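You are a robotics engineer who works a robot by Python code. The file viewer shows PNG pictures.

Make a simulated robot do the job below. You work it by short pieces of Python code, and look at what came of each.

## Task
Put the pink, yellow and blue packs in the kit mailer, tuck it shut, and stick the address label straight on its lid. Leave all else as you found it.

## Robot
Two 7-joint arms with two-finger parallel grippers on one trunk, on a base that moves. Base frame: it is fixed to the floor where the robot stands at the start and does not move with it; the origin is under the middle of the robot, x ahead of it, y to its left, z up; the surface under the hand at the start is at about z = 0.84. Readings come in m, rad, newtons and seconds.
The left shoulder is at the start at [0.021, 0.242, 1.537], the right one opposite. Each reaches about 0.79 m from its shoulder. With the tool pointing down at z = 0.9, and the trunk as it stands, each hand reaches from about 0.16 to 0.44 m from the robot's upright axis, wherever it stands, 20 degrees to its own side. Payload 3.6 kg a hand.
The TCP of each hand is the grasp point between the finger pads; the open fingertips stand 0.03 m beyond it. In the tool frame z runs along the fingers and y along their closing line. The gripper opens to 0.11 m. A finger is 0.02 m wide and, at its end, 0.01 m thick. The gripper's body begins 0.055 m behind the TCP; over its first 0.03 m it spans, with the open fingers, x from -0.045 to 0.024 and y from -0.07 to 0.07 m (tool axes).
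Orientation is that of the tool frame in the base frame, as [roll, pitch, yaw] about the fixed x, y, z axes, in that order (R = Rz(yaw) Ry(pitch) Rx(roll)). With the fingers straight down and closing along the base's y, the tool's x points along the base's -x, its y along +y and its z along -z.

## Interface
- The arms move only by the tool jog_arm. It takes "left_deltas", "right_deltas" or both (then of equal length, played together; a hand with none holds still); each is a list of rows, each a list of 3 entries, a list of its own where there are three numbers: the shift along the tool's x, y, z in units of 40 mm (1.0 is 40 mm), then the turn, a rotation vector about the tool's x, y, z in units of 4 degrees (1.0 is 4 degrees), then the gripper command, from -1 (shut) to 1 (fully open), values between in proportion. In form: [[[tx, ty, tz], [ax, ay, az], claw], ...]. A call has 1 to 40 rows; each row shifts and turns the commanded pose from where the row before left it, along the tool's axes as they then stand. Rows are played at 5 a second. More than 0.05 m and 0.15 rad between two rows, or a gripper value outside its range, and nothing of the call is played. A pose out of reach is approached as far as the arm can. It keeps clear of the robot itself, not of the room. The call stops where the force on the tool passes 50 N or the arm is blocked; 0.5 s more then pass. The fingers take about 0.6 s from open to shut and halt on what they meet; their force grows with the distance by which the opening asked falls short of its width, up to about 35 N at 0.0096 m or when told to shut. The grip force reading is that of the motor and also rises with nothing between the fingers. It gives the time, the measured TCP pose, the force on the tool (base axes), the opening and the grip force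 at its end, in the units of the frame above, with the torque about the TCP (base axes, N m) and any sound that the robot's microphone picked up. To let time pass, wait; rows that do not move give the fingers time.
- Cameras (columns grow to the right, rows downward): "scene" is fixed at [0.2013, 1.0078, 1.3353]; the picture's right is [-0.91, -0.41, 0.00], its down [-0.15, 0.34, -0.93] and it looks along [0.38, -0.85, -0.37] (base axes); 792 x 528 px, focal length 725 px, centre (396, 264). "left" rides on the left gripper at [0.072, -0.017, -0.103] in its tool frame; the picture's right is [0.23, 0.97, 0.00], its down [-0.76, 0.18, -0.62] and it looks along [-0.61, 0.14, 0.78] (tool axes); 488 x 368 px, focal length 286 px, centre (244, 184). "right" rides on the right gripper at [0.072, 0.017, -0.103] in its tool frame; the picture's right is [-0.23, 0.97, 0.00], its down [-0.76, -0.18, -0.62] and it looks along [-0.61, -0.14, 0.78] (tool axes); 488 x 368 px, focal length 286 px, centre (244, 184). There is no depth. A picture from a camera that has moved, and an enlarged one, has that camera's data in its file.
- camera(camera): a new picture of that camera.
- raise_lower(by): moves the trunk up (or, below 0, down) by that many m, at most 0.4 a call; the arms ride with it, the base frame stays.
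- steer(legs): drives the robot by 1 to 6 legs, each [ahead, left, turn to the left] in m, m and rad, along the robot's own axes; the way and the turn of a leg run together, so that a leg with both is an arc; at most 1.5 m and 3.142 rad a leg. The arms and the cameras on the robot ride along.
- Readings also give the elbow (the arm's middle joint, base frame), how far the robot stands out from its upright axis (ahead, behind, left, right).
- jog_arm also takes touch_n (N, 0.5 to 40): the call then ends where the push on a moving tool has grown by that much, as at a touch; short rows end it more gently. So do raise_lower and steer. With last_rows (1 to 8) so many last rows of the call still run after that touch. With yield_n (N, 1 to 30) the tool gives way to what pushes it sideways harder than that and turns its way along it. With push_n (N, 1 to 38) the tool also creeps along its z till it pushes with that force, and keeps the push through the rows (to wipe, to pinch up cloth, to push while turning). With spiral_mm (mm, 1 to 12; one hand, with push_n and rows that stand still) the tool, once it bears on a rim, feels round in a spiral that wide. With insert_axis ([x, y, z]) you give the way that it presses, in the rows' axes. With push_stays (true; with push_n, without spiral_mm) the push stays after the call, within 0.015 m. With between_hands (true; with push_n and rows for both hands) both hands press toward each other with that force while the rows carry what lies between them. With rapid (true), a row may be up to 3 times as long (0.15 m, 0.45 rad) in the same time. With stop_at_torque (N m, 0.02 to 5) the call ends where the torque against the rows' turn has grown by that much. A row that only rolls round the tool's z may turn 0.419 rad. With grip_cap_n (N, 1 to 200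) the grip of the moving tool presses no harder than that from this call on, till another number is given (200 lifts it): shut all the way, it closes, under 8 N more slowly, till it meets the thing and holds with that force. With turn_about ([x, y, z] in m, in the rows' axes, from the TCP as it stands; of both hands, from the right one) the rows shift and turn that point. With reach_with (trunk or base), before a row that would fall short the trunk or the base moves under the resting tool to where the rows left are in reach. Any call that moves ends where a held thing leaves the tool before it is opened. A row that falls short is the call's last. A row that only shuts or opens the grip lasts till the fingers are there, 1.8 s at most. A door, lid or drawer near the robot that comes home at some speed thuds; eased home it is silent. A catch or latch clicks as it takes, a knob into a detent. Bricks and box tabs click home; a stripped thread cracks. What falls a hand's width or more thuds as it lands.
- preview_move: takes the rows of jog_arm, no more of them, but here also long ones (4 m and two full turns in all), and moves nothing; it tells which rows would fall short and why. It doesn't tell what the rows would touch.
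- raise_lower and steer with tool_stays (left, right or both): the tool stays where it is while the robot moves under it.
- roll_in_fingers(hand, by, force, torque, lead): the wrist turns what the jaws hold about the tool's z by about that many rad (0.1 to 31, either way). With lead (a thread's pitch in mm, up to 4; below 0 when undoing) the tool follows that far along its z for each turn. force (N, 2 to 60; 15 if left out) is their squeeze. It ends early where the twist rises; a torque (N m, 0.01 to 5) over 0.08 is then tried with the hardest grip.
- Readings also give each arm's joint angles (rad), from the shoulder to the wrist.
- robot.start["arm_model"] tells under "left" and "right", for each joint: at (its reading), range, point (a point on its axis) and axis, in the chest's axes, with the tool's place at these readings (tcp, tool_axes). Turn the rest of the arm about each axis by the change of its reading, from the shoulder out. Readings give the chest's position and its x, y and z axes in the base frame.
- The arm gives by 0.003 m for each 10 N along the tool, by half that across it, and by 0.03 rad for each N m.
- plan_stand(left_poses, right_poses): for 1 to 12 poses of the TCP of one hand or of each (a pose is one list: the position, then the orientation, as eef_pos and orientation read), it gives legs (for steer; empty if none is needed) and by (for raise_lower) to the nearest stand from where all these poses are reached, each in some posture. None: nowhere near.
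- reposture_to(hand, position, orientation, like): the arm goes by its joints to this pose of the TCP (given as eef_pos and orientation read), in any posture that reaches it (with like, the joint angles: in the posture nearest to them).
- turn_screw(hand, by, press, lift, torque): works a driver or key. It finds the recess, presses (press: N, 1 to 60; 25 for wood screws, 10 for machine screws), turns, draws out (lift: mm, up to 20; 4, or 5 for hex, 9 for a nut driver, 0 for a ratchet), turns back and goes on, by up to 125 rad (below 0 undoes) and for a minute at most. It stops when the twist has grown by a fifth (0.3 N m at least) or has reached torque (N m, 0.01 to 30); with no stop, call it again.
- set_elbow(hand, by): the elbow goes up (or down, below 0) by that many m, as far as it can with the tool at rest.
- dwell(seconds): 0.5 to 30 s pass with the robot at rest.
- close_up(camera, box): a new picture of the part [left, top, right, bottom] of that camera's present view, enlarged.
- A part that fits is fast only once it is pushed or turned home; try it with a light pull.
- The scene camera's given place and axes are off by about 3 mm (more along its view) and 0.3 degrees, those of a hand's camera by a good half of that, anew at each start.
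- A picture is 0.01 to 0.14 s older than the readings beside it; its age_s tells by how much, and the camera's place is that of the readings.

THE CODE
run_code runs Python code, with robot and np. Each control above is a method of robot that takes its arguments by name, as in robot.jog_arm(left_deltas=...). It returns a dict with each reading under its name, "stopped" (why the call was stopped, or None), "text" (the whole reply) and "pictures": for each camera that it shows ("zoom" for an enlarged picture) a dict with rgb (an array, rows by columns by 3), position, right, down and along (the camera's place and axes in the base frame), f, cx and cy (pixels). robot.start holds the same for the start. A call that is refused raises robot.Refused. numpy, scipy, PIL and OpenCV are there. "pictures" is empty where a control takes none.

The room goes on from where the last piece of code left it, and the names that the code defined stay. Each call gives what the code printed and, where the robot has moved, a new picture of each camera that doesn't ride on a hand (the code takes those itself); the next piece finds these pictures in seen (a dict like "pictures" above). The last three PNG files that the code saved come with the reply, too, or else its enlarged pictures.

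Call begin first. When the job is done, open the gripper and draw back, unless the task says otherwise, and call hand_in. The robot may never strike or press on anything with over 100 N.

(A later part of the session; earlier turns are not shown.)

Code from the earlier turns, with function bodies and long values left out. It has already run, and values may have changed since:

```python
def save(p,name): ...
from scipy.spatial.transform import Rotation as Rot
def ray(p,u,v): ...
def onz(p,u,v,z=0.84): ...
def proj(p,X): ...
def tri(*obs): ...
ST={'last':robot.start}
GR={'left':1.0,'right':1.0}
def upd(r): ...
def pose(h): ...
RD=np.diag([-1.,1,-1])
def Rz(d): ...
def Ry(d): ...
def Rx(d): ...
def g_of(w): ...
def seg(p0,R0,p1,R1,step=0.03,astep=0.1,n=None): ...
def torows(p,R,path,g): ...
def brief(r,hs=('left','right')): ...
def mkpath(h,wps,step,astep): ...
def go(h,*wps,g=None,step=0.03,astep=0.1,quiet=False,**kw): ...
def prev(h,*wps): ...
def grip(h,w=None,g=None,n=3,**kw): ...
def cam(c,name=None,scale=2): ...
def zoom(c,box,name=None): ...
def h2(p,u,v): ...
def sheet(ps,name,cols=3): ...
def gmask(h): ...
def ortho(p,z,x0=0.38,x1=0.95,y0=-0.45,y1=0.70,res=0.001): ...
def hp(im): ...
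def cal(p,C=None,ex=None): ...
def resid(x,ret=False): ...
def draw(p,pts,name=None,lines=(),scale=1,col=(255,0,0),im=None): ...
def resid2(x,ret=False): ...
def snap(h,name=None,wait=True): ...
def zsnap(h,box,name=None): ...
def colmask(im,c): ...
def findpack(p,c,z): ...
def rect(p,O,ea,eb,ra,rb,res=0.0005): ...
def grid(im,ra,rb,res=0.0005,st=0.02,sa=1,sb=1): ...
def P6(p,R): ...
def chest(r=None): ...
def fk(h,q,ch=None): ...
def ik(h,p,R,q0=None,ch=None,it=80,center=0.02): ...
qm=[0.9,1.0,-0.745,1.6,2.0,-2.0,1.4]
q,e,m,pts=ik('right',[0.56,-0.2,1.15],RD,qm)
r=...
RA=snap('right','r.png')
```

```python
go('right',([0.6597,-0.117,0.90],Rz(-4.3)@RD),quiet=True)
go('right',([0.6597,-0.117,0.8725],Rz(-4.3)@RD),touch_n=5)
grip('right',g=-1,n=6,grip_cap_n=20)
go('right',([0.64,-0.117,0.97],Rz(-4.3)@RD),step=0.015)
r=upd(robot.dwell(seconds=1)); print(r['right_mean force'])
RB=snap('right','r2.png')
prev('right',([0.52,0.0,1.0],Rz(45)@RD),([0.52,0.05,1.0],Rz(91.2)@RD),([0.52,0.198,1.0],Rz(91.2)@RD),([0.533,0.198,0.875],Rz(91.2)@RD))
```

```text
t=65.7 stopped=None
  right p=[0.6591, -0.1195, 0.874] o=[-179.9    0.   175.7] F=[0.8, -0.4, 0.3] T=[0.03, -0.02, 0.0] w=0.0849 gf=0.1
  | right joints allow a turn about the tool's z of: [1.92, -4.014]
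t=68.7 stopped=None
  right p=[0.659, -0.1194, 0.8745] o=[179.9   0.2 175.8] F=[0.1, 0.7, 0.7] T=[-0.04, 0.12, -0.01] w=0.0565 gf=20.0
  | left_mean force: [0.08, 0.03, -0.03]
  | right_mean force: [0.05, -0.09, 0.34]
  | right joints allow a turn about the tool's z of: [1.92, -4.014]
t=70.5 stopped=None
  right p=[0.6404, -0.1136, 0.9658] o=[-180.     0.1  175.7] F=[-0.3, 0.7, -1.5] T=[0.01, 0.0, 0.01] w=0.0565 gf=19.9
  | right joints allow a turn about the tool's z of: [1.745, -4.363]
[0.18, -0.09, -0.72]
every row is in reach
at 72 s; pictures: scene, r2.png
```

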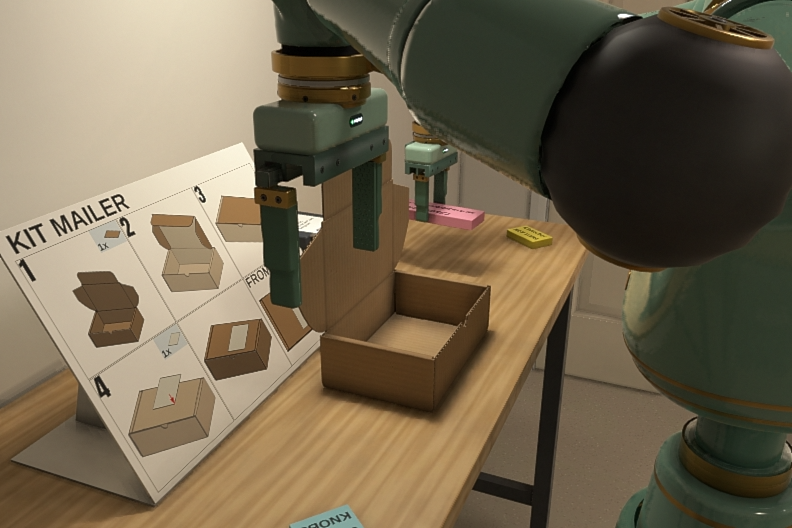

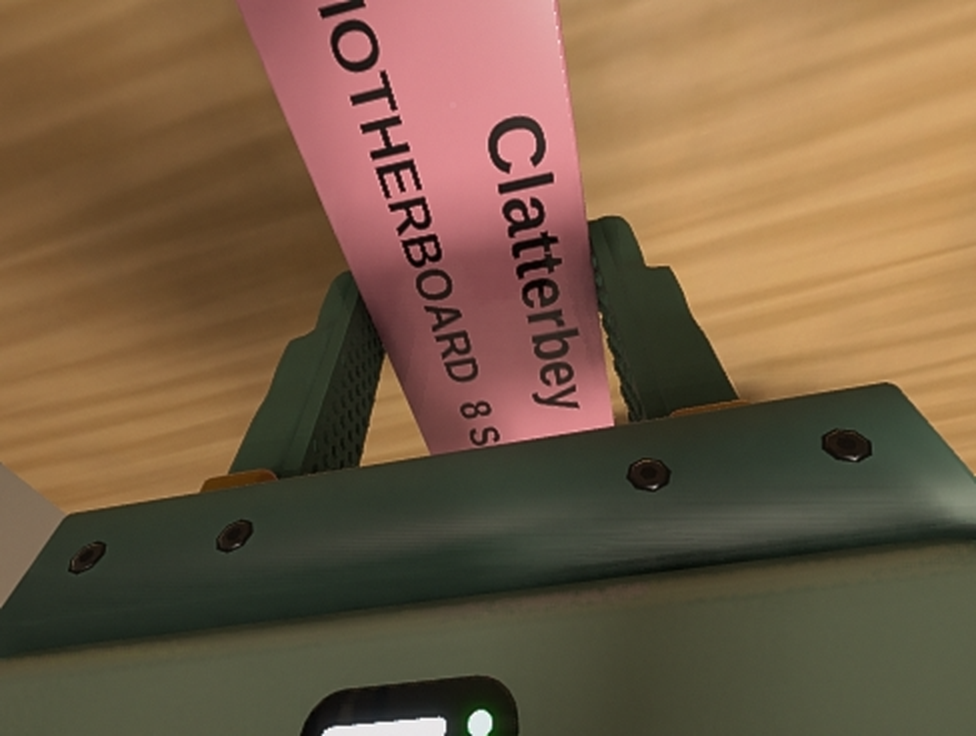

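```python
def st(h): 
    r=upd(robot.dwell(seconds=0.5)); print('   rest',r[h+'_eef_pos'],np.degrees(r[h+'_orientation']).round(2),r['chest position'])
st('right')
go('right',([0.64,-0.117,0.97],Rz(-4.3)@RD)); st('right')
go('right',([0.64,-0.117,0.97],Rz(-4.3)@RD)); st('right')
go('right',([0.52,-0.03,1.0],Rz(45)@RD)); st('right')
go('right',([0.51,0.03,1.0],Rz(91.2)@RD)); st('right')
go('right',([0.51,0.03,1.0],Rz(91.2)@RD)); st('right')
```

```text
rest [0.6407, -0.1136, 0.9655] [-179.97    0.06  175.73] [0.1525, 0.1687, 1.2787]
t=73.0 stopped=None
  right p=[0.6403, -0.1193, 0.9702] o=[-180.     0.1  175.7] F=[-0.5, 1.2, -1.0] T=[-0.01, 0.0, 0.01] w=0.0565 gf=20.1
  | right joints allow a turn about the tool's z of: [1.745, -4.363]
   rest [0.6403, -0.1191, 0.97] [-179.97    0.06  175.73] [0.1525, 0.1687, 1.2787]
t=74.0 stopped=None
  right p=[0.6417, -0.1157, 0.9704] o=[-179.8    0.   175.7] F=[0.4, -0.2, -0.3] T=[-0.03, -0.01, -0.04] w=0.0565 gf=20.3
  | right joints allow a turn about the tool's z of: [1.745, -4.363]
   rest [0.6417, -0.1157, 0.9705] [-179.85    0.    175.67] [0.1525, 0.1687, 1.2787]
t=76.8 stopped=None
  right p=[0.5172, -0.0297, 1.0012] o=[ 179.7    0.1 -135.2] F=[0.1, 0.2, -0.8] T=[0.02, -0.02, 0.0] w=0.0565 gf=19.9
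  | right joints allow a turn about the tool's z of: [2.094, -4.363]
   rest [0.5176, -0.03, 1.0012] [ 179.68    0.06 -135.16] [0.1525, 0.1688, 1.2787]
t=79.6 stopped=None
  right p=[0.5095, 0.029, 0.9993] o=[179.8  -0.1 -89.2] F=[-0.1, -0.5, -2.0] T=[-0.02, -0.01, -0.01] w=0.0565 gf=20.3
  | right joints allow a turn about the tool's z of: [2.793, -3.84]
   rest [0.5093, 0.0289, 0.9993] [179.79  -0.06 -89.21] [0.1525, 0.1688, 1.2787]
t=80.6 stopped=None
  right p=[0.5095, 0.0317, 0.9997] o=[-179.9    0.2  -88.7] F=[-0.5, 0.2, -1.0] T=[0.04, 0.01, 0.0] w=0.0565 gf=20.5
  | right joints allow a turn about the tool's z of: [2.793, -3.665]
   rest [0.5095, 0.0317, 0.9996] [-179.85    0.23  -88.69] [0.1525, 0.1688, 1.2787]
at 81 s; pictures: scene
```

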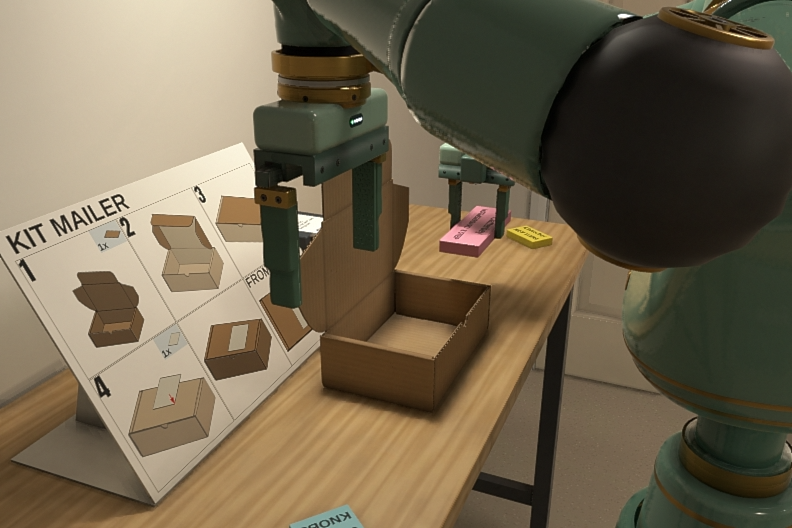

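```python
CMD={}
def sync(*hs):
    for h in hs or ('left','right'): CMD[h]=pose(h)
sync()
def mkpath(h,wps,step,astep):
    p,R=CMD[h]; path=[]; q,Q=p,R
    for w in wps:
        if isinstance(w,tuple) and len(w)==2: q1,Q1=w
        else: q1,Q1=w,None
        q1=q if q1 is None else np.array(q1,float); Q1=Q if Q1 is None else Q1
        path+=seg(q,Q,q1,Q1,step,astep); q,Q=q1,Q1
    return p,R,path
def after(h,r,end,k=0.3):
    p,R=pose(h); q,Q=end
    if r['stopped'] or 'out of reach' in r['text'] or np.linalg.norm(p-q)>0.008: CMD[h]=(p,R)
    else: CMD[h]=(q+k*(p-q),Rot.from_rotvec(k*Rot.from_matrix(R@Q.T).as_rotvec()).as_matrix()@Q)
def go(h,*wps,g=None,step=0.03,astep=0.1,quiet=False,k=0.3,**kw):
    if g is not None: GR[h]=g
    p,R,path=mkpath(h,wps,step,astep)
    rows=torows(p,R,path,GR[h])
    while rows:
        r=upd(robot.jog_arm(**{h+'_deltas':rows[:40]},**kw)); rows=rows[40:]
        if r['stopped'] or 'out of reach' in r['text']: break
    after(h,r,path[-1],k)
    if not quiet or r['stopped'] or 'out of reach' in r['text']: brief(r,(h,))
    return r
def brief(r,hs=('left','right')):
    s='t=%.1f stopped=%s'%(r.get('time_s',-1),r.get('stopped'))
    for h in hs:
        s+='\n  %s p=%s o=%s F=%s T=%s w=%.4f gf=%.1f'%(h,r[h+'_eef_pos'],np.round(np.degrees(r[h+'_orientation']),1),r[h+'_force'],r[h+'_torque'],r[h+'_grip_width'],r[h+'_grasp_force'])
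    for l in r['text'].split('\n'):
        k=l.split(':')[0]
        if k not in robot.start and l.strip() and not l.startswith('at ') and 'joints allow' not in l: s+='\n  | '+l
    print(s)
RP=Rz(91.2)@RD
go('right',([0.52,0.198,0.99],RP))
go('right',([0.528,0.198,0.96],RP))
RB=snap('right','r2.png'); z=zsnap('scene',[290,100,560,420],'z1.png')
```

```text
t=82.8 stopped=None
  right p=[0.5222, 0.1977, 0.9899] o=[-179.9    0.   -88.8] F=[-0.4, 0.6, -0.7] T=[-0.01, 0.02, 0.0] w=0.0565 gf=19.6
t=83.5 stopped=None
  right p=[0.5282, 0.1969, 0.959] o=[-179.9    0.   -88.6] F=[-0.8, -0.3, -1.5] T=[-0.02, 0.01, -0.04] w=0.0565 gf=19.7
at 84 s; pictures: scene, r2.png, z1.png
```

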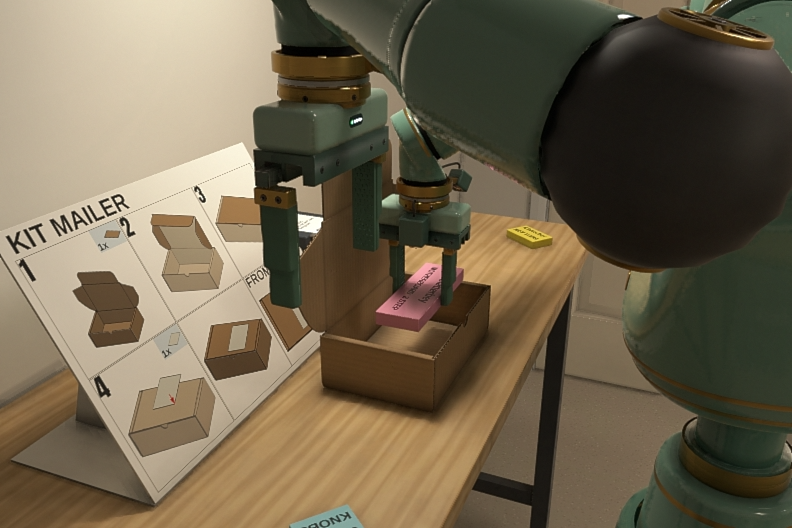

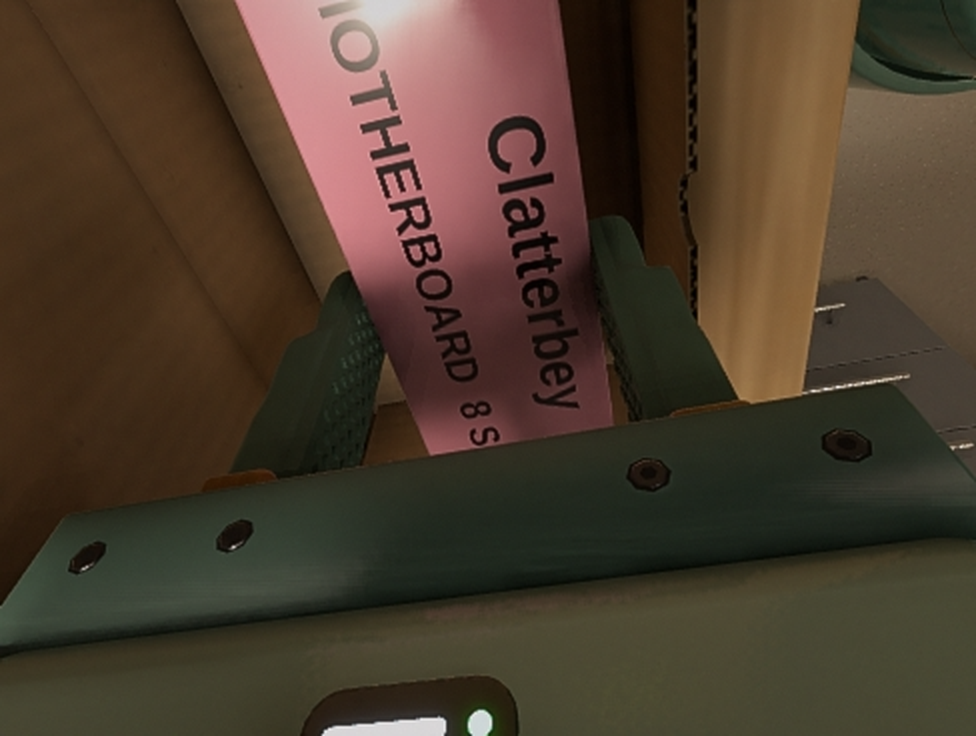

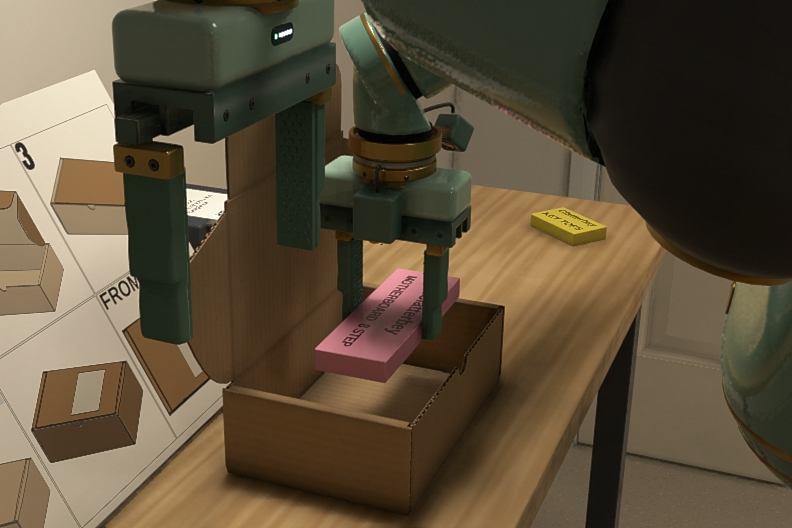

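```python
go('right',([0.536,0.198,0.895],RP),step=0.01,touch_n=4)
r=go('right',([0.536,0.198,0.875],RP),step=0.002,touch_n=2.5)
z=zsnap('scene',[290,100,560,420],'z1.png')
```

```text
t=87.0 stopped=None
  right p=[0.5362, 0.196, 0.894] o=[-179.9    0.   -88.6] F=[-0.9, -0.4, -0.7] T=[0.01, -0.02, 0.02] w=0.0565 gf=20.4
t=89.3 stopped=None
  right p=[0.5362, 0.1991, 0.8767] o=[-179.9    0.   -88.8] F=[0.0, 0.6, -1.5] T=[0.03, 0.02, 0.01] w=0.0565 gf=20.3
at 89 s; pictures: scene, z1.png
```

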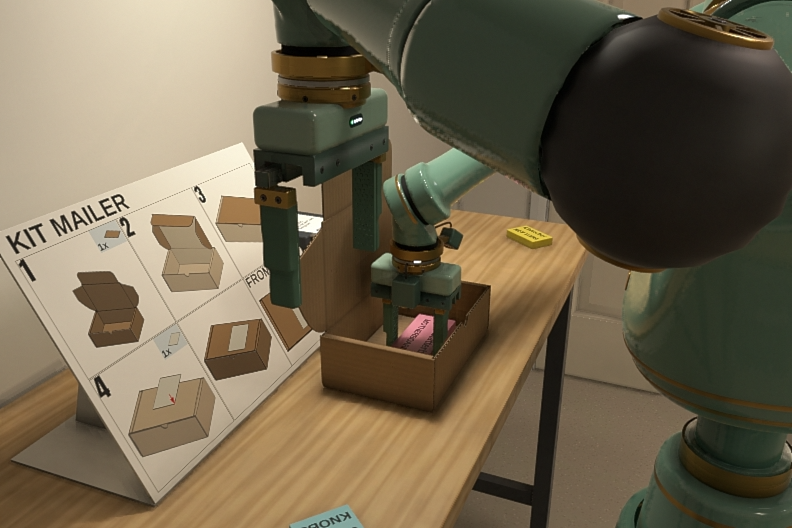

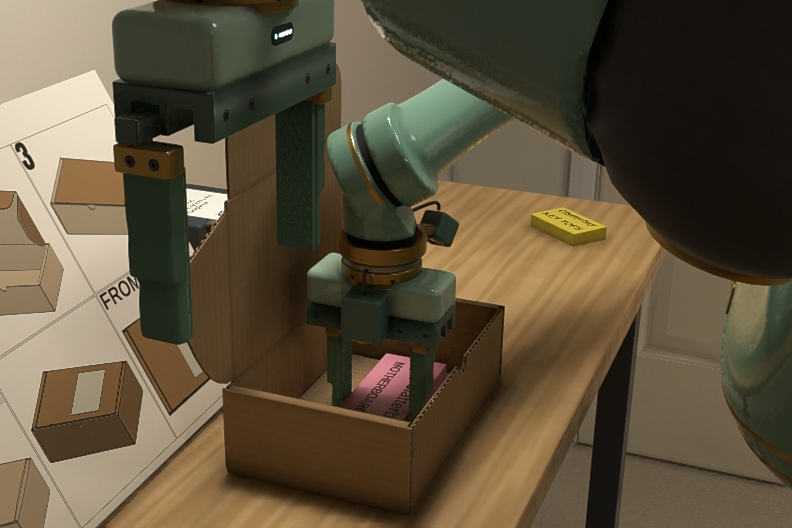

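```python
r=go('right',([0.536,0.198,0.871],RP),step=0.001,touch_n=2.5)
r=upd(robot.dwell(seconds=0.6)); print(r['right_mean force'],r['right_eef_pos'])
grip('right',w=0.068,n=4)
go('right',([0.534,0.198,0.96],RP),step=0.015,quiet=True)
go('right',([0.50,0.198,0.99],RP),([0.485,0.198,0.99],Rz(1.2)@RD),g=g_of(0.068))
RB=snap('right','r2.png')
```

```text
t=90.4 stopped=stopped in row 3 (right hand): the force on the tool changed by as much as was asked; the commanded pose now lies on the row's line, as far along as the tool got
  right p=[0.5357, 0.1989, 0.8768] o=[-179.9    0.1  -88.6] F=[-0.5, 0.1, -0.6] T=[0.02, 0.02, 0.03] w=0.0565 gf=19.7
  | stopped in row 3 (right hand): the force on the tool changed by as much as was asked; the commanded pose now lies on the row's line, as far along as the tool got
[0.27, -0.15, -0.8] [0.5359, 0.1989, 0.8768]
t=92.1 stopped=None
  right p=[0.5368, 0.1986, 0.8763] o=[-179.9    0.   -88.8] F=[0.0, -0.8, -0.4] T=[0.01, 0.0, 0.01] w=0.0674 gf=0.1
  | left_mean force: [0.02, 0.11, 0.24]
  | right_mean force: [-0.01, 0.08, 0.03]
t=97.8 stopped=None
  right p=[0.4867, 0.1985, 0.9884] o=[-179.6   -0.3 -179.2] F=[-0.4, 0.7, 0.8] T=[0.02, 0.0, -0.01] w=0.0674 gf=0.0
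at 98 s; pictures: scene, r2.png
```

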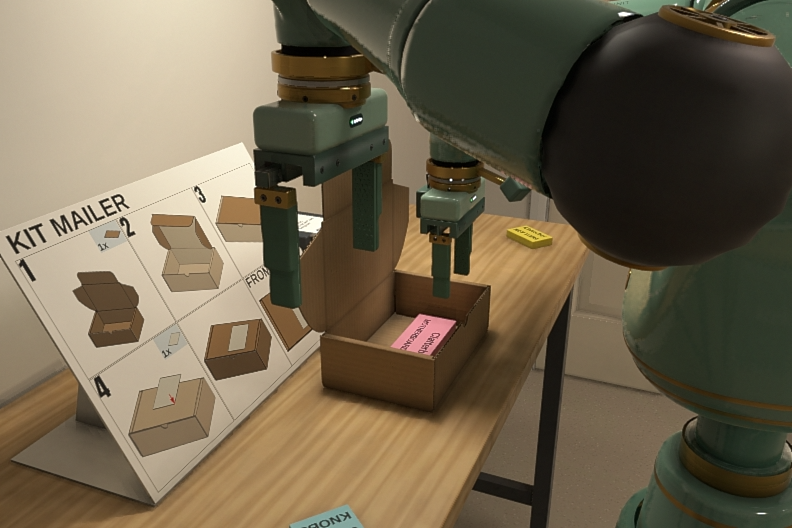

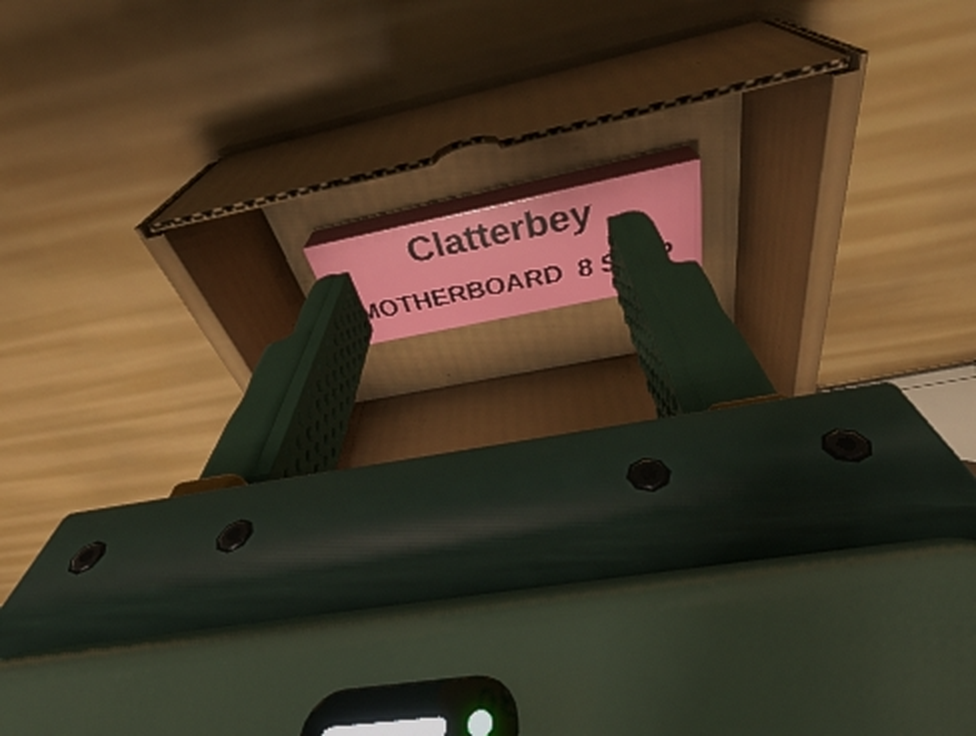

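```python
findpack(RB,'pink',0.858)
RBX=Rz(1.2)@RD
go('right',([0.491,0.1975,0.96],RBX),g=g_of(0.09))
go('right',([0.491,0.1975,0.878],RBX),step=0.01,touch_n=3)
go('right',([0.544,0.1986,0.878],RBX),step=0.005,touch_n=4)
go('right',([0.535,0.1986,0.88],RBX),([0.52,0.1986,0.96],RBX),([0.49,0.1986,1.02],RBX),step=0.02,g=g_of(0.09))
grip('right',g=1)
RB=snap('right','r2.png'); findpack(RB,'pink',0.858)
```

```text
pink c=537.0 195.3 size 174.8 x 57.1 long axis -88.5 deg
t=99.0 stopped=None
  right p=[0.4925, 0.1986, 0.9594] o=[-179.6    0.1 -178.8] F=[-0.7, -0.1, -0.2] T=[0.01, -0.01, -0.01] w=0.0893 gf=0.0
t=102.7 stopped=None
  right p=[0.4902, 0.1976, 0.8771] o=[-179.7    0.1 -178.6] F=[-0.2, 0.1, -0.4] T=[0.02, -0.02, -0.03] w=0.0893 gf=0.1
t=105.2 stopped=None
  right p=[0.5426, 0.1991, 0.8783] o=[ 179.9   -0.2 -178.8] F=[0.2, 0.2, 0.9] T=[0.03, -0.01, 0.01] w=0.0893 gf=0.1
t=107.7 stopped=None
  right p=[0.4901, 0.1994, 1.021] o=[ 179.9    0.1 -178.6] F=[-0.2, 0.7, -0.2] T=[0.02, 0.03, -0.02] w=0.0893 gf=0.1
t=108.6 stopped=None
  right p=[0.4889, 0.1992, 1.0203] o=[-179.9    0.  -178.6] F=[0.5, 0.2, 0.7] T=[0.06, -0.02, -0.01] w=0.1096 gf=0.1
  | left_mean force: [-0.06, 0.07, -0.23]
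  | right_mean force: [0.15, 0.23, 0.04]
pink c=583.6 199.1 size 175.2 x 57.6 long axis -88.5 deg
at 109 s; pictures: scene, r2.png
```

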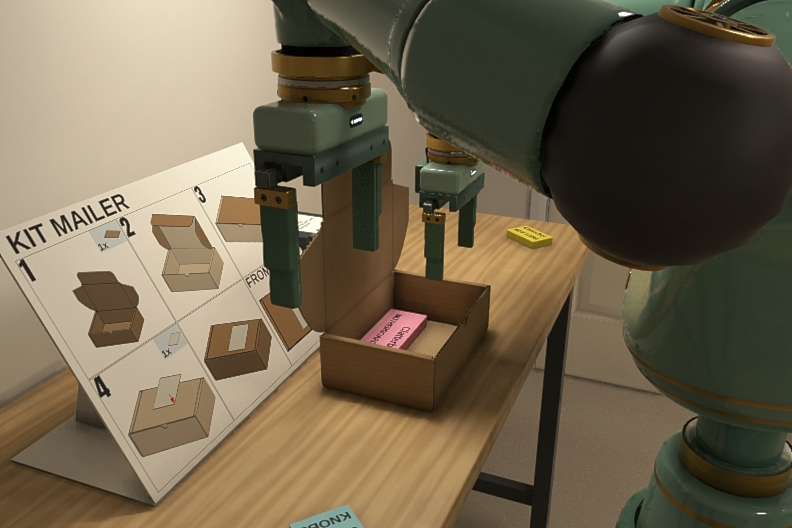

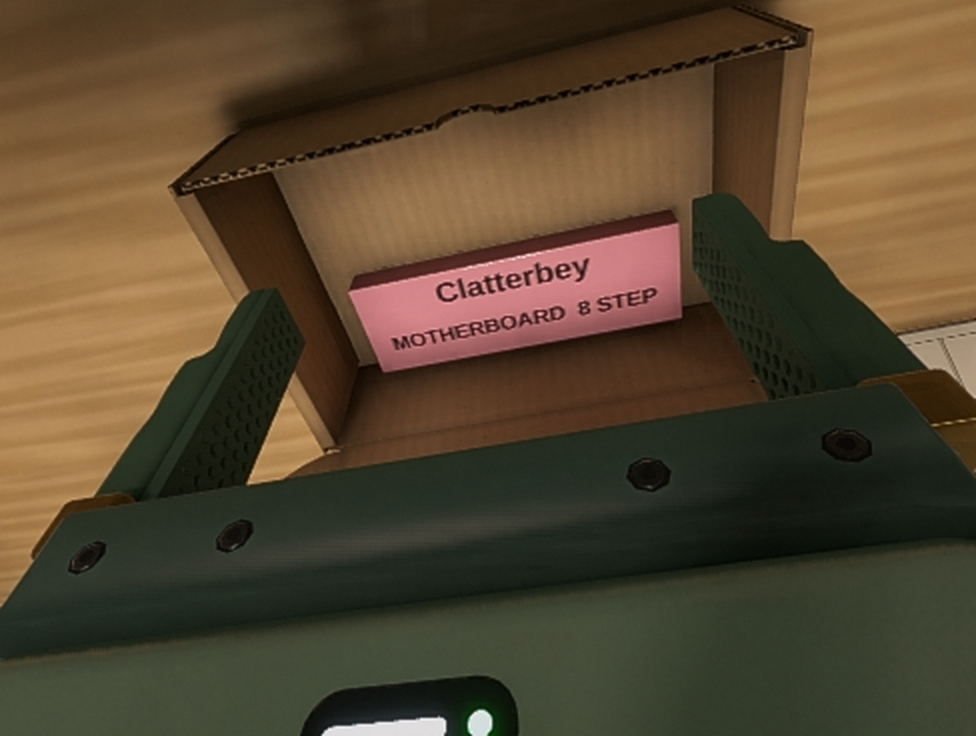

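```python
RY=Rz(54.2)@RD
go('right',([0.49,0.0,1.02],RD),([0.50,-0.34,0.98],RY),quiet=True)
RB=snap('right','r2.png'); c,a=findpack(RB,'yel',0.8536)
go('right',([0.5149,-0.3197,0.92],RY))
RB=snap('right','r3.png'); findpack(RB,'yel',0.8536)
```

```text
yel c=516.4 -320.3 size 74.2 x 49.3 long axis -35.7 deg
t=115.0 stopped=None
  right p=[0.5142, -0.3191, 0.9185] o=[-179.8   -0.1 -125.9] F=[0.1, -0.1, -0.4] T=[-0.05, 0.03, 0.0] w=0.1096 gf=0.1
yel c=514.8 -319.4 size 79.8 x 49.4 long axis -35.5 deg
at 115 s; pictures: scene, r2.png, r3.png
```

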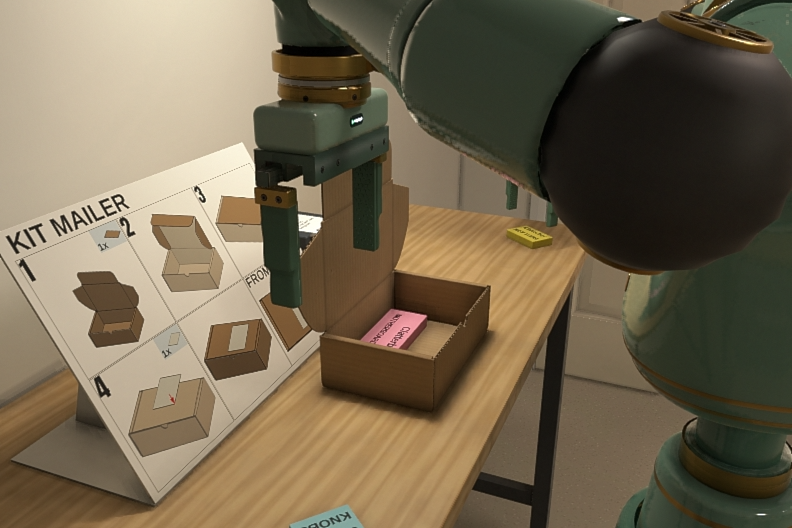

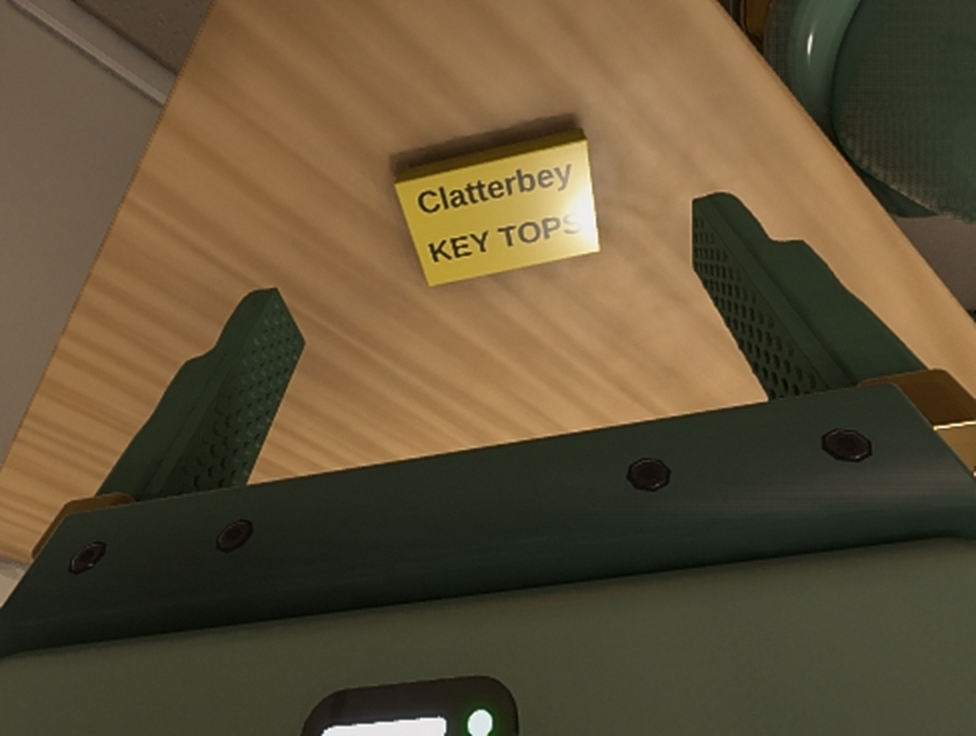

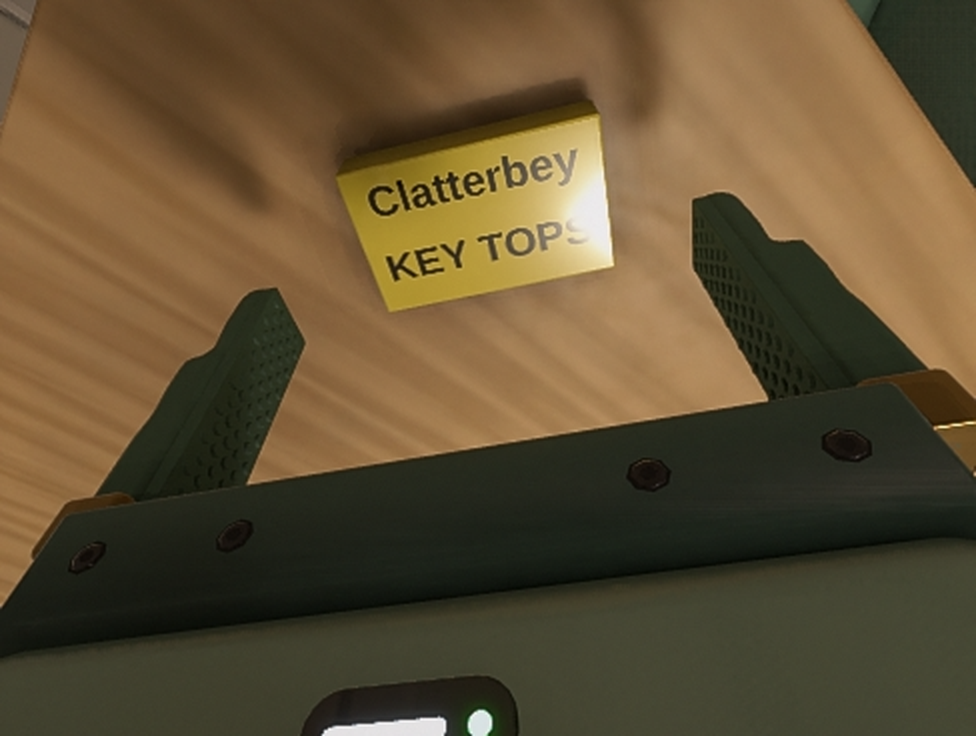

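```python
go('right',([0.5149,-0.3197,0.872],RY),step=0.01,touch_n=4)
grip('right',g=-1,n=6,grip_cap_n=15)
zg=pose('right')[0][2]
go('right',([0.5149,-0.3197,0.98],RY),step=0.02,quiet=True)
go('right',([0.51,-0.05,0.99],RBX),([0.52,0.160,0.98],RBX),([0.526,0.160,0.95],RBX))
RB=snap('right','r2.png')
```

```text
t=117.7 stopped=None
  right p=[0.515, -0.32, 0.8737] o=[-179.9    0.1 -125.9] F=[-0.2, -0.1, -0.3] T=[-0.04, -0.01, -0.01] w=0.1096 gf=0.1
t=120.7 stopped=None
  right p=[0.5151, -0.32, 0.8739] o=[-180.    -0.1 -125.9] F=[-0.6, -0.1, 1.5] T=[0.02, -0.04, -0.01] w=0.0786 gf=13.1
  | left_mean force: [0.12, -0.03, 0.11]
  | right_mean force: [-0.21, 0.03, 0.41]
t=126.7 stopped=None
  right p=[0.5248, 0.1584, 0.9509] o=[-179.9    0.2 -179. ] F=[0.4, 0.1, -0.6] T=[0.01, -0.02, -0.01] w=0.0786 gf=13.2
at 127 s; pictures: scene, r2.png
```

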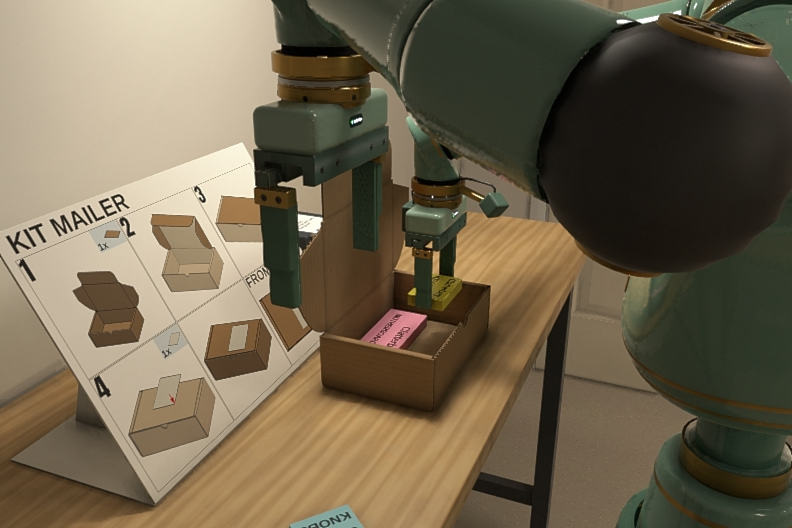

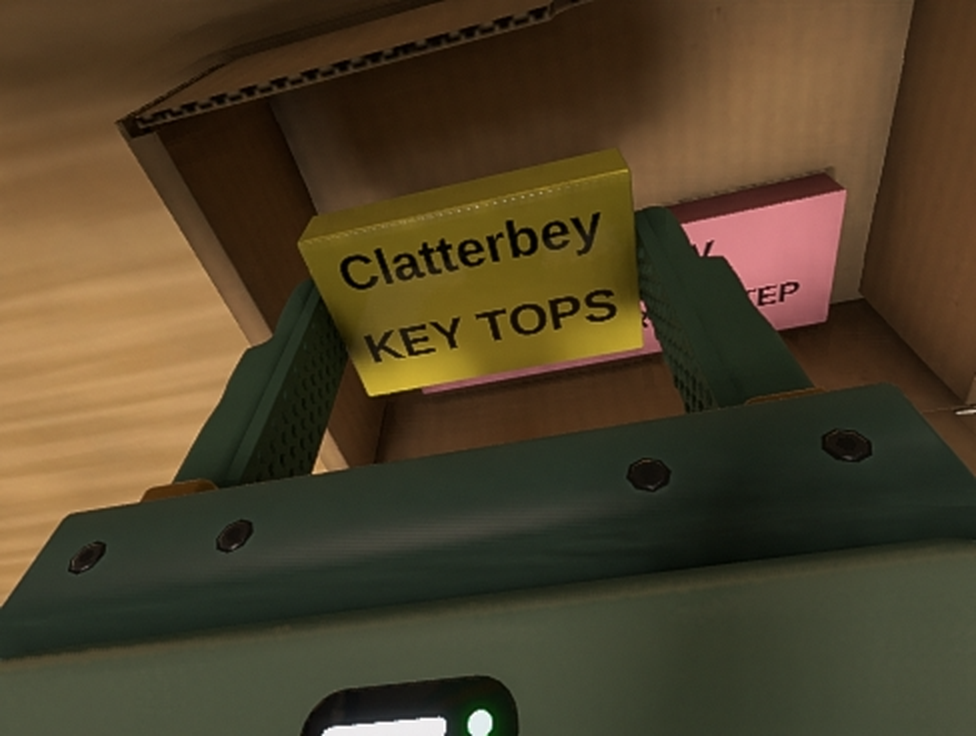

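```python
go('right',([0.526,0.160,0.885],RBX),step=0.01,touch_n=3)
r=go('right',([0.526,0.160,0.872],RBX),step=0.0015,touch_n=2.5)
if pose('right')[0][2]<0.881:
    grip('right',w=0.088,n=4)
    p=CMD['right'][0]
    go('right',([p[0],p[1],0.96],RBX),step=0.015,quiet=True)
    go('right',([0.49,0.19,1.02],RBX),g=1)
    RB=snap('right','r2.png'); findpack(RB,'yel',0.8566)
    go('right',([0.50,-0.12,1.05],RD))
    RBL=Rz(-37.1)@RD
    go('left',([0.46,0.56,1.0],RBL),([0.4745,0.5495,0.93],RBL),g=g_of(0.09))
    LB=snap('left','l.png'); findpack(LB,'blue',0.855)
```

```text
t=130.2 stopped=None
  right p=[0.5277, 0.1595, 0.8845] o=[-179.9    0.2 -179. ] F=[0.3, 0.3, -0.1] T=[0.02, -0.01, -0.02] w=0.0786 gf=13.7
t=132.2 stopped=stopped in row 7 (right hand): the force on the tool changed by as much as was asked; the commanded pose now lies on the row's line, as far along as the tool got
  right p=[0.5249, 0.1613, 0.8773] o=[ 180.     0.1 -178.9] F=[-0.2, 0.0, 1.5] T=[0.04, 0.06, -0.01] w=0.0786 gf=13.7
  | stopped in row 7 (right hand): the force on the tool changed by as much as was asked; the commanded pose now lies on the row's line, as far along as the tool got
t=133.4 stopped=None
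  right p=[0.5248, 0.1612, 0.8774] o=[ 180.     0.1 -178.9] F=[-1.4, 0.3, -1.4] T=[0.02, 0.02, 0.02] w=0.0883 gf=0.0
  | left_mean force: [0.05, 0.01, 0.09]
  | right_mean force: [-0.27, -0.08, 0.31]
t=136.2 stopped=None
  right p=[0.4921, 0.191, 1.017] o=[-179.7   -0.1 -178.7] F=[-0.1, -1.1, -0.3] T=[0.01, -0.02, 0.0] w=0.1100 gf=0.0
yel c=527.8 161.3 size 79.2 x 50.0 long axis -89.3 deg
t=139.4 stopped=None
  right p=[0.4999, -0.1205, 1.053] o=[ 179.7   -0.2 -180. ] F=[-0.5, 0.7, 0.6] T=[0.0, 0.01, 0.02] w=0.1100 gf=0.0
t=142.0 stopped=None
  left p=[0.474, 0.5497, 0.9307] o=[-180.    -0.1  142.8] F=[0.5, 0.4, -0.2] T=[0.03, -0.03, 0.01] w=0.0899 gf=0.1
blue c=474.1 552.5 size 57.8 x 43.4 long axis 52.7 deg
at 142 s; pictures: scene, r2.png, l.png
```

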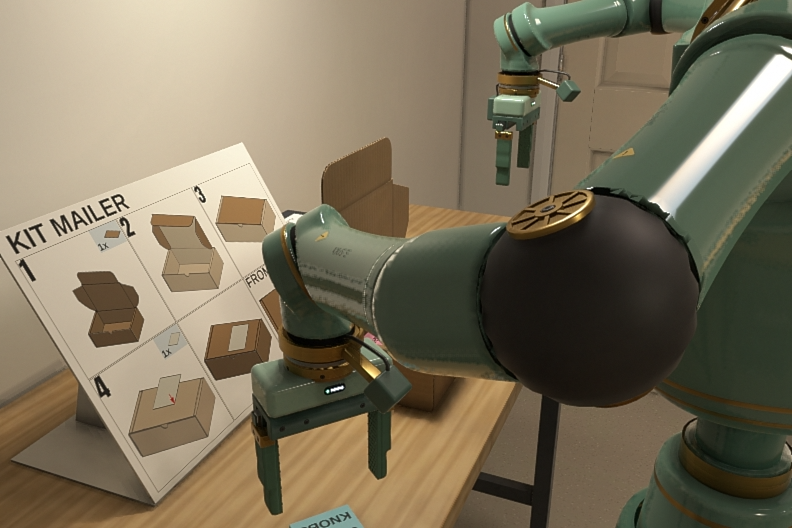

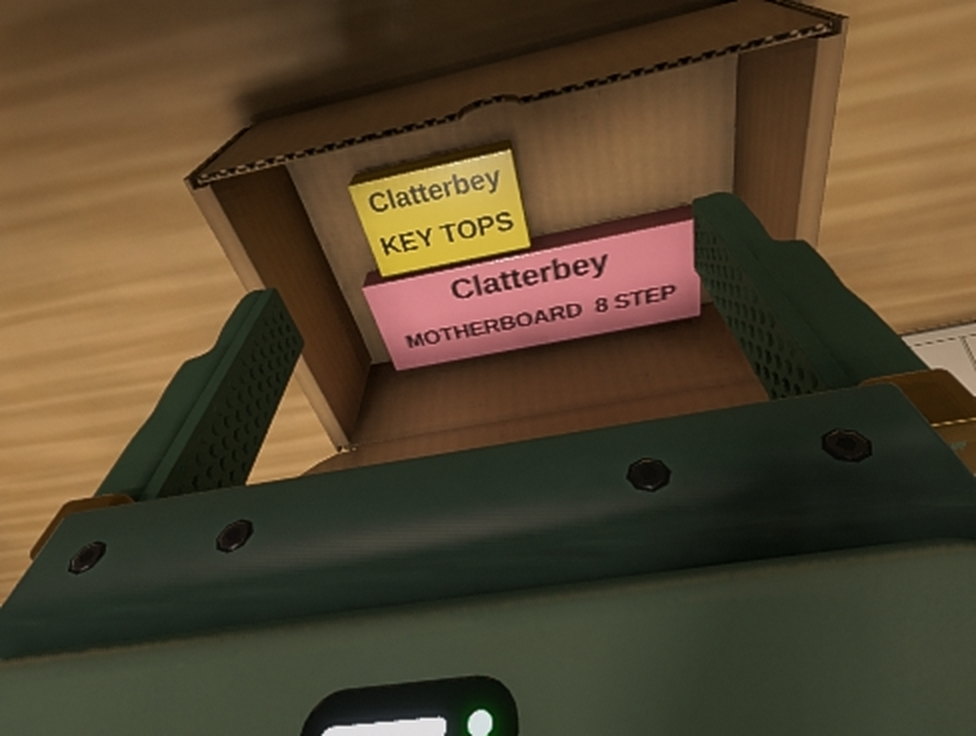

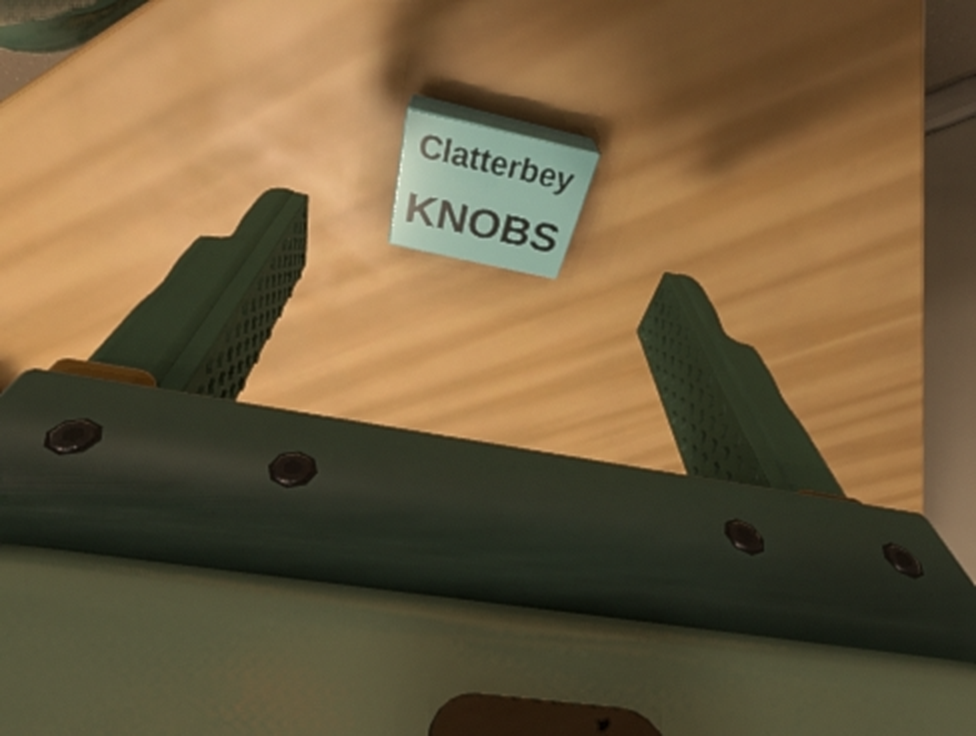

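```python
go('left',([0.4742,0.5515,0.872],RBL),step=0.01,touch_n=4)
grip('left',g=-1,n=6,grip_cap_n=15)
go('left',([0.4742,0.5515,0.98],RBL),step=0.02,quiet=True)
go('left',([0.49,0.40,0.99],RBX),([0.52,0.249,0.98],RBX),([0.528,0.249,0.95],RBX))
LB=snap('left','l.png')
go('left',([0.528,0.249,0.885],RBX),step=0.01,touch_n=3)
r=go('left',([0.528,0.249,0.870],RBX),step=0.0015,touch_n=2.5)
LB=snap('left','l2.png')
```

```text
t=145.2 stopped=None
  left p=[0.4726, 0.5514, 0.8704] o=[-180.    -0.1  142.8] F=[1.1, 0.7, 0.0] T=[-0.01, 0.05, -0.03] w=0.0899 gf=0.0
t=148.2 stopped=None
  left p=[0.4725, 0.5524, 0.8709] o=[-180.    -0.2  142.8] F=[0.3, -0.5, -0.1] T=[-0.02, 0.01, 0.0] w=0.0587 gf=12.6
  | left_mean force: [-0.03, -0.04, -0.04]
  | right_mean force: [0.06, -0.22, 0.1]
t=153.3 stopped=None
  left p=[0.5276, 0.2515, 0.9492] o=[-179.7   -0.1 -178.9] F=[0.2, 0.5, 0.3] T=[-0.01, -0.02, -0.02] w=0.0587 gf=13.3
t=157.0 stopped=stopped in row 7 (left hand): the force on the tool changed by as much as was asked; the commanded pose now lies on the row's line, as far along as the tool got
  left p=[0.5287, 0.2482, 0.8916] o=[ 179.9    0.  -178.8] F=[-0.8, -0.3, 0.0] T=[0.02, 0.0, 0.01] w=0.0587 gf=12.6
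  | stopped in row 7 (left hand): the force on the tool changed by as much as was asked; the commanded pose now lies on the row's line, as far along as the tool got
t=158.1 stopped=stopped in row 3 (left hand): the force on the tool changed by as much as was asked; the commanded pose now lies on the row's line, as far along as the tool got
  left p=[0.5279, 0.246, 0.8907] o=[ 179.9    0.  -178.8] F=[0.1, 0.0, 1.3] T=[0.05, -0.01, 0.01] w=0.0587 gf=12.8
  | stopped in row 3 (left hand): the force on the tool changed by as much as was asked; the commanded pose now lies on the row's line, as far along as the tool got
at 159 s; pictures: scene, l.png, l2.png
```

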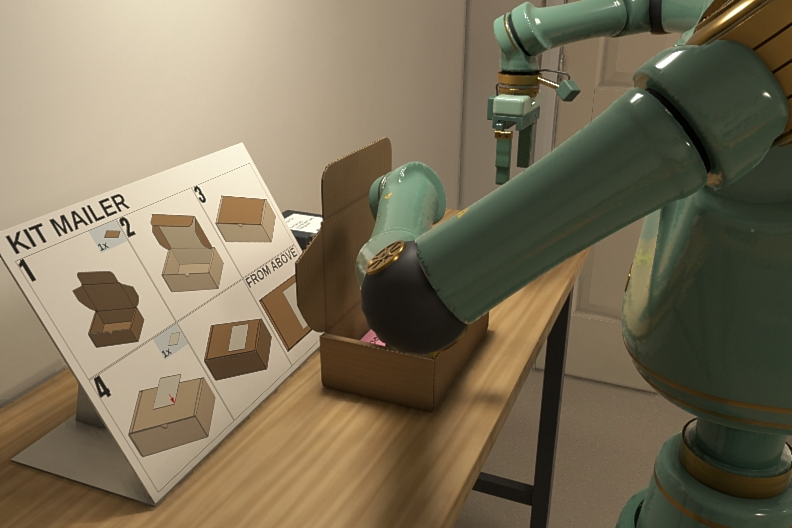

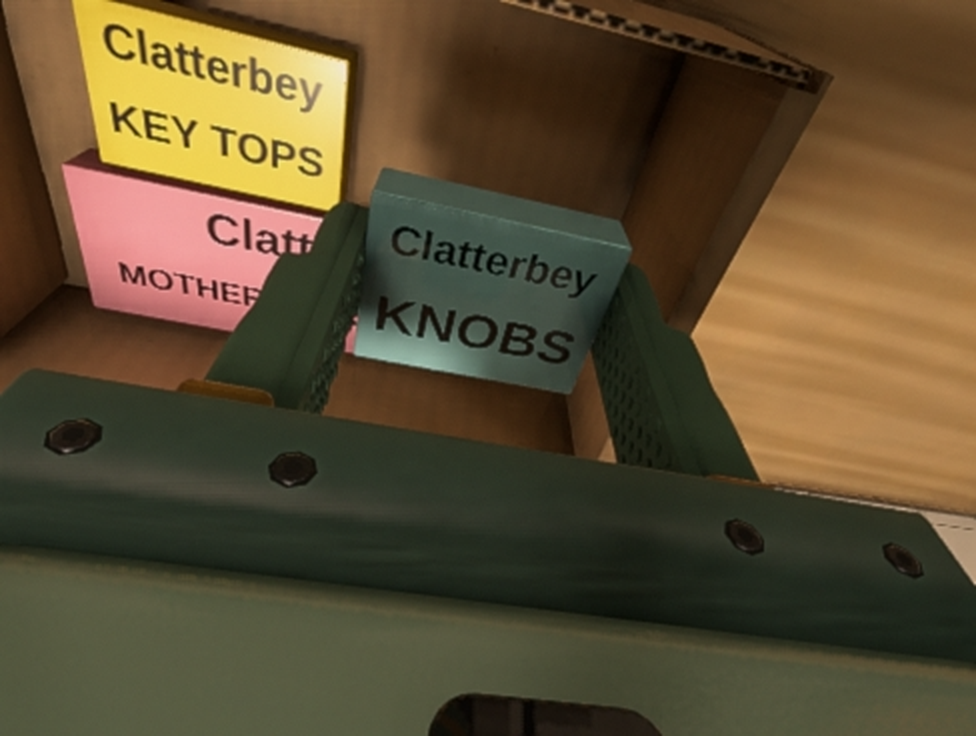

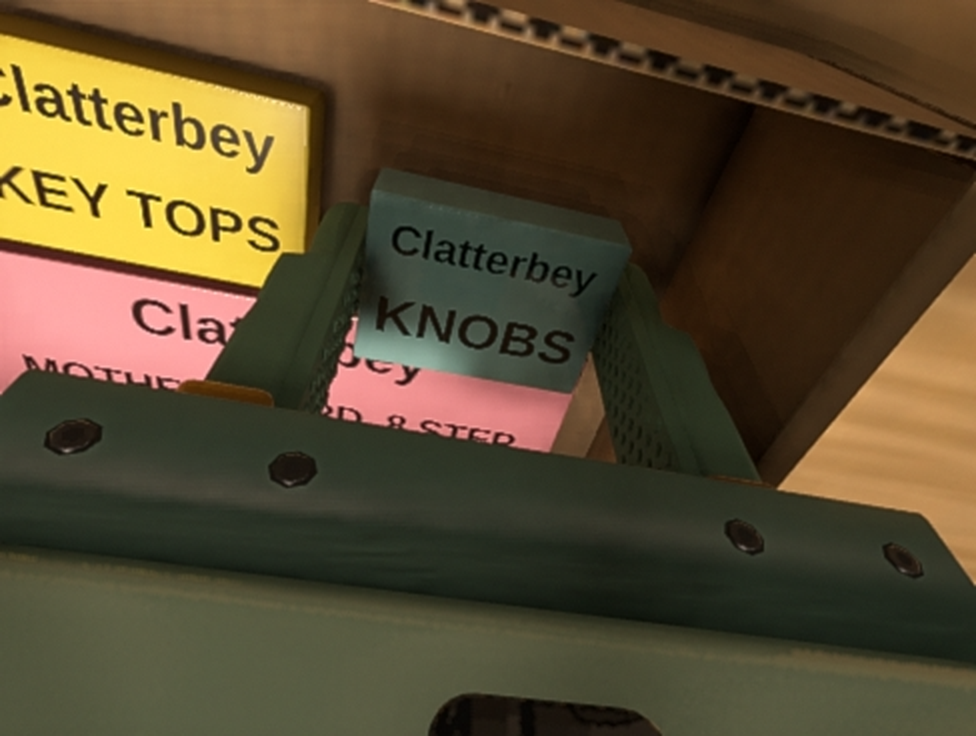

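```python
zt=pose('left')[0][2]-0.016
print([onz(LB,u/2,v/2,zt) for u,v in [(374,190),(630,252),(572,392),(356,355)]])
print('yel',[onz(LB,u/2,v/2,0.8566) for u,v in [(308,108),(250,286),(0,243)]])
print('pink',[onz(LB,u/2,v/2,0.858) for u,v in [(0,252),(250,297),(575,393),(550,450)]])
print(ST['last']['left_elbow'],ST['last']['left_joint angles'])
r=upd(robot.dwell(seconds=1)); print(r['left_mean force'],r['left_torque'])
RB=snap('right','r.png')
```

```text
[array([0.5089, 0.2187, 0.8748]), array([0.5092, 0.2771, 0.8748]), array([0.5525, 0.2784, 0.8748]), array([0.5541, 0.2196, 0.8748])]
yel [array([0.5015, 0.2002, 0.8566]), array([0.5521, 0.1873, 0.8566]), array([0.5546, 0.1244, 0.8566])]
pink [array([0.5565, 0.1248, 0.858 ]), array([0.5547, 0.1877, 0.858 ]), array([0.5661, 0.2862, 0.858 ]), array([0.5926, 0.2867, 0.858 ])]
[0.4041, 0.5102, 1.0888] [0.941, 0.419, -1.306, 1.728, 1.573, -1.963, 1.878]
[0.07, -0.61, 1.14] [0.04, -0.04, -0.02]
at 160 s; pictures: scene, r.png
```

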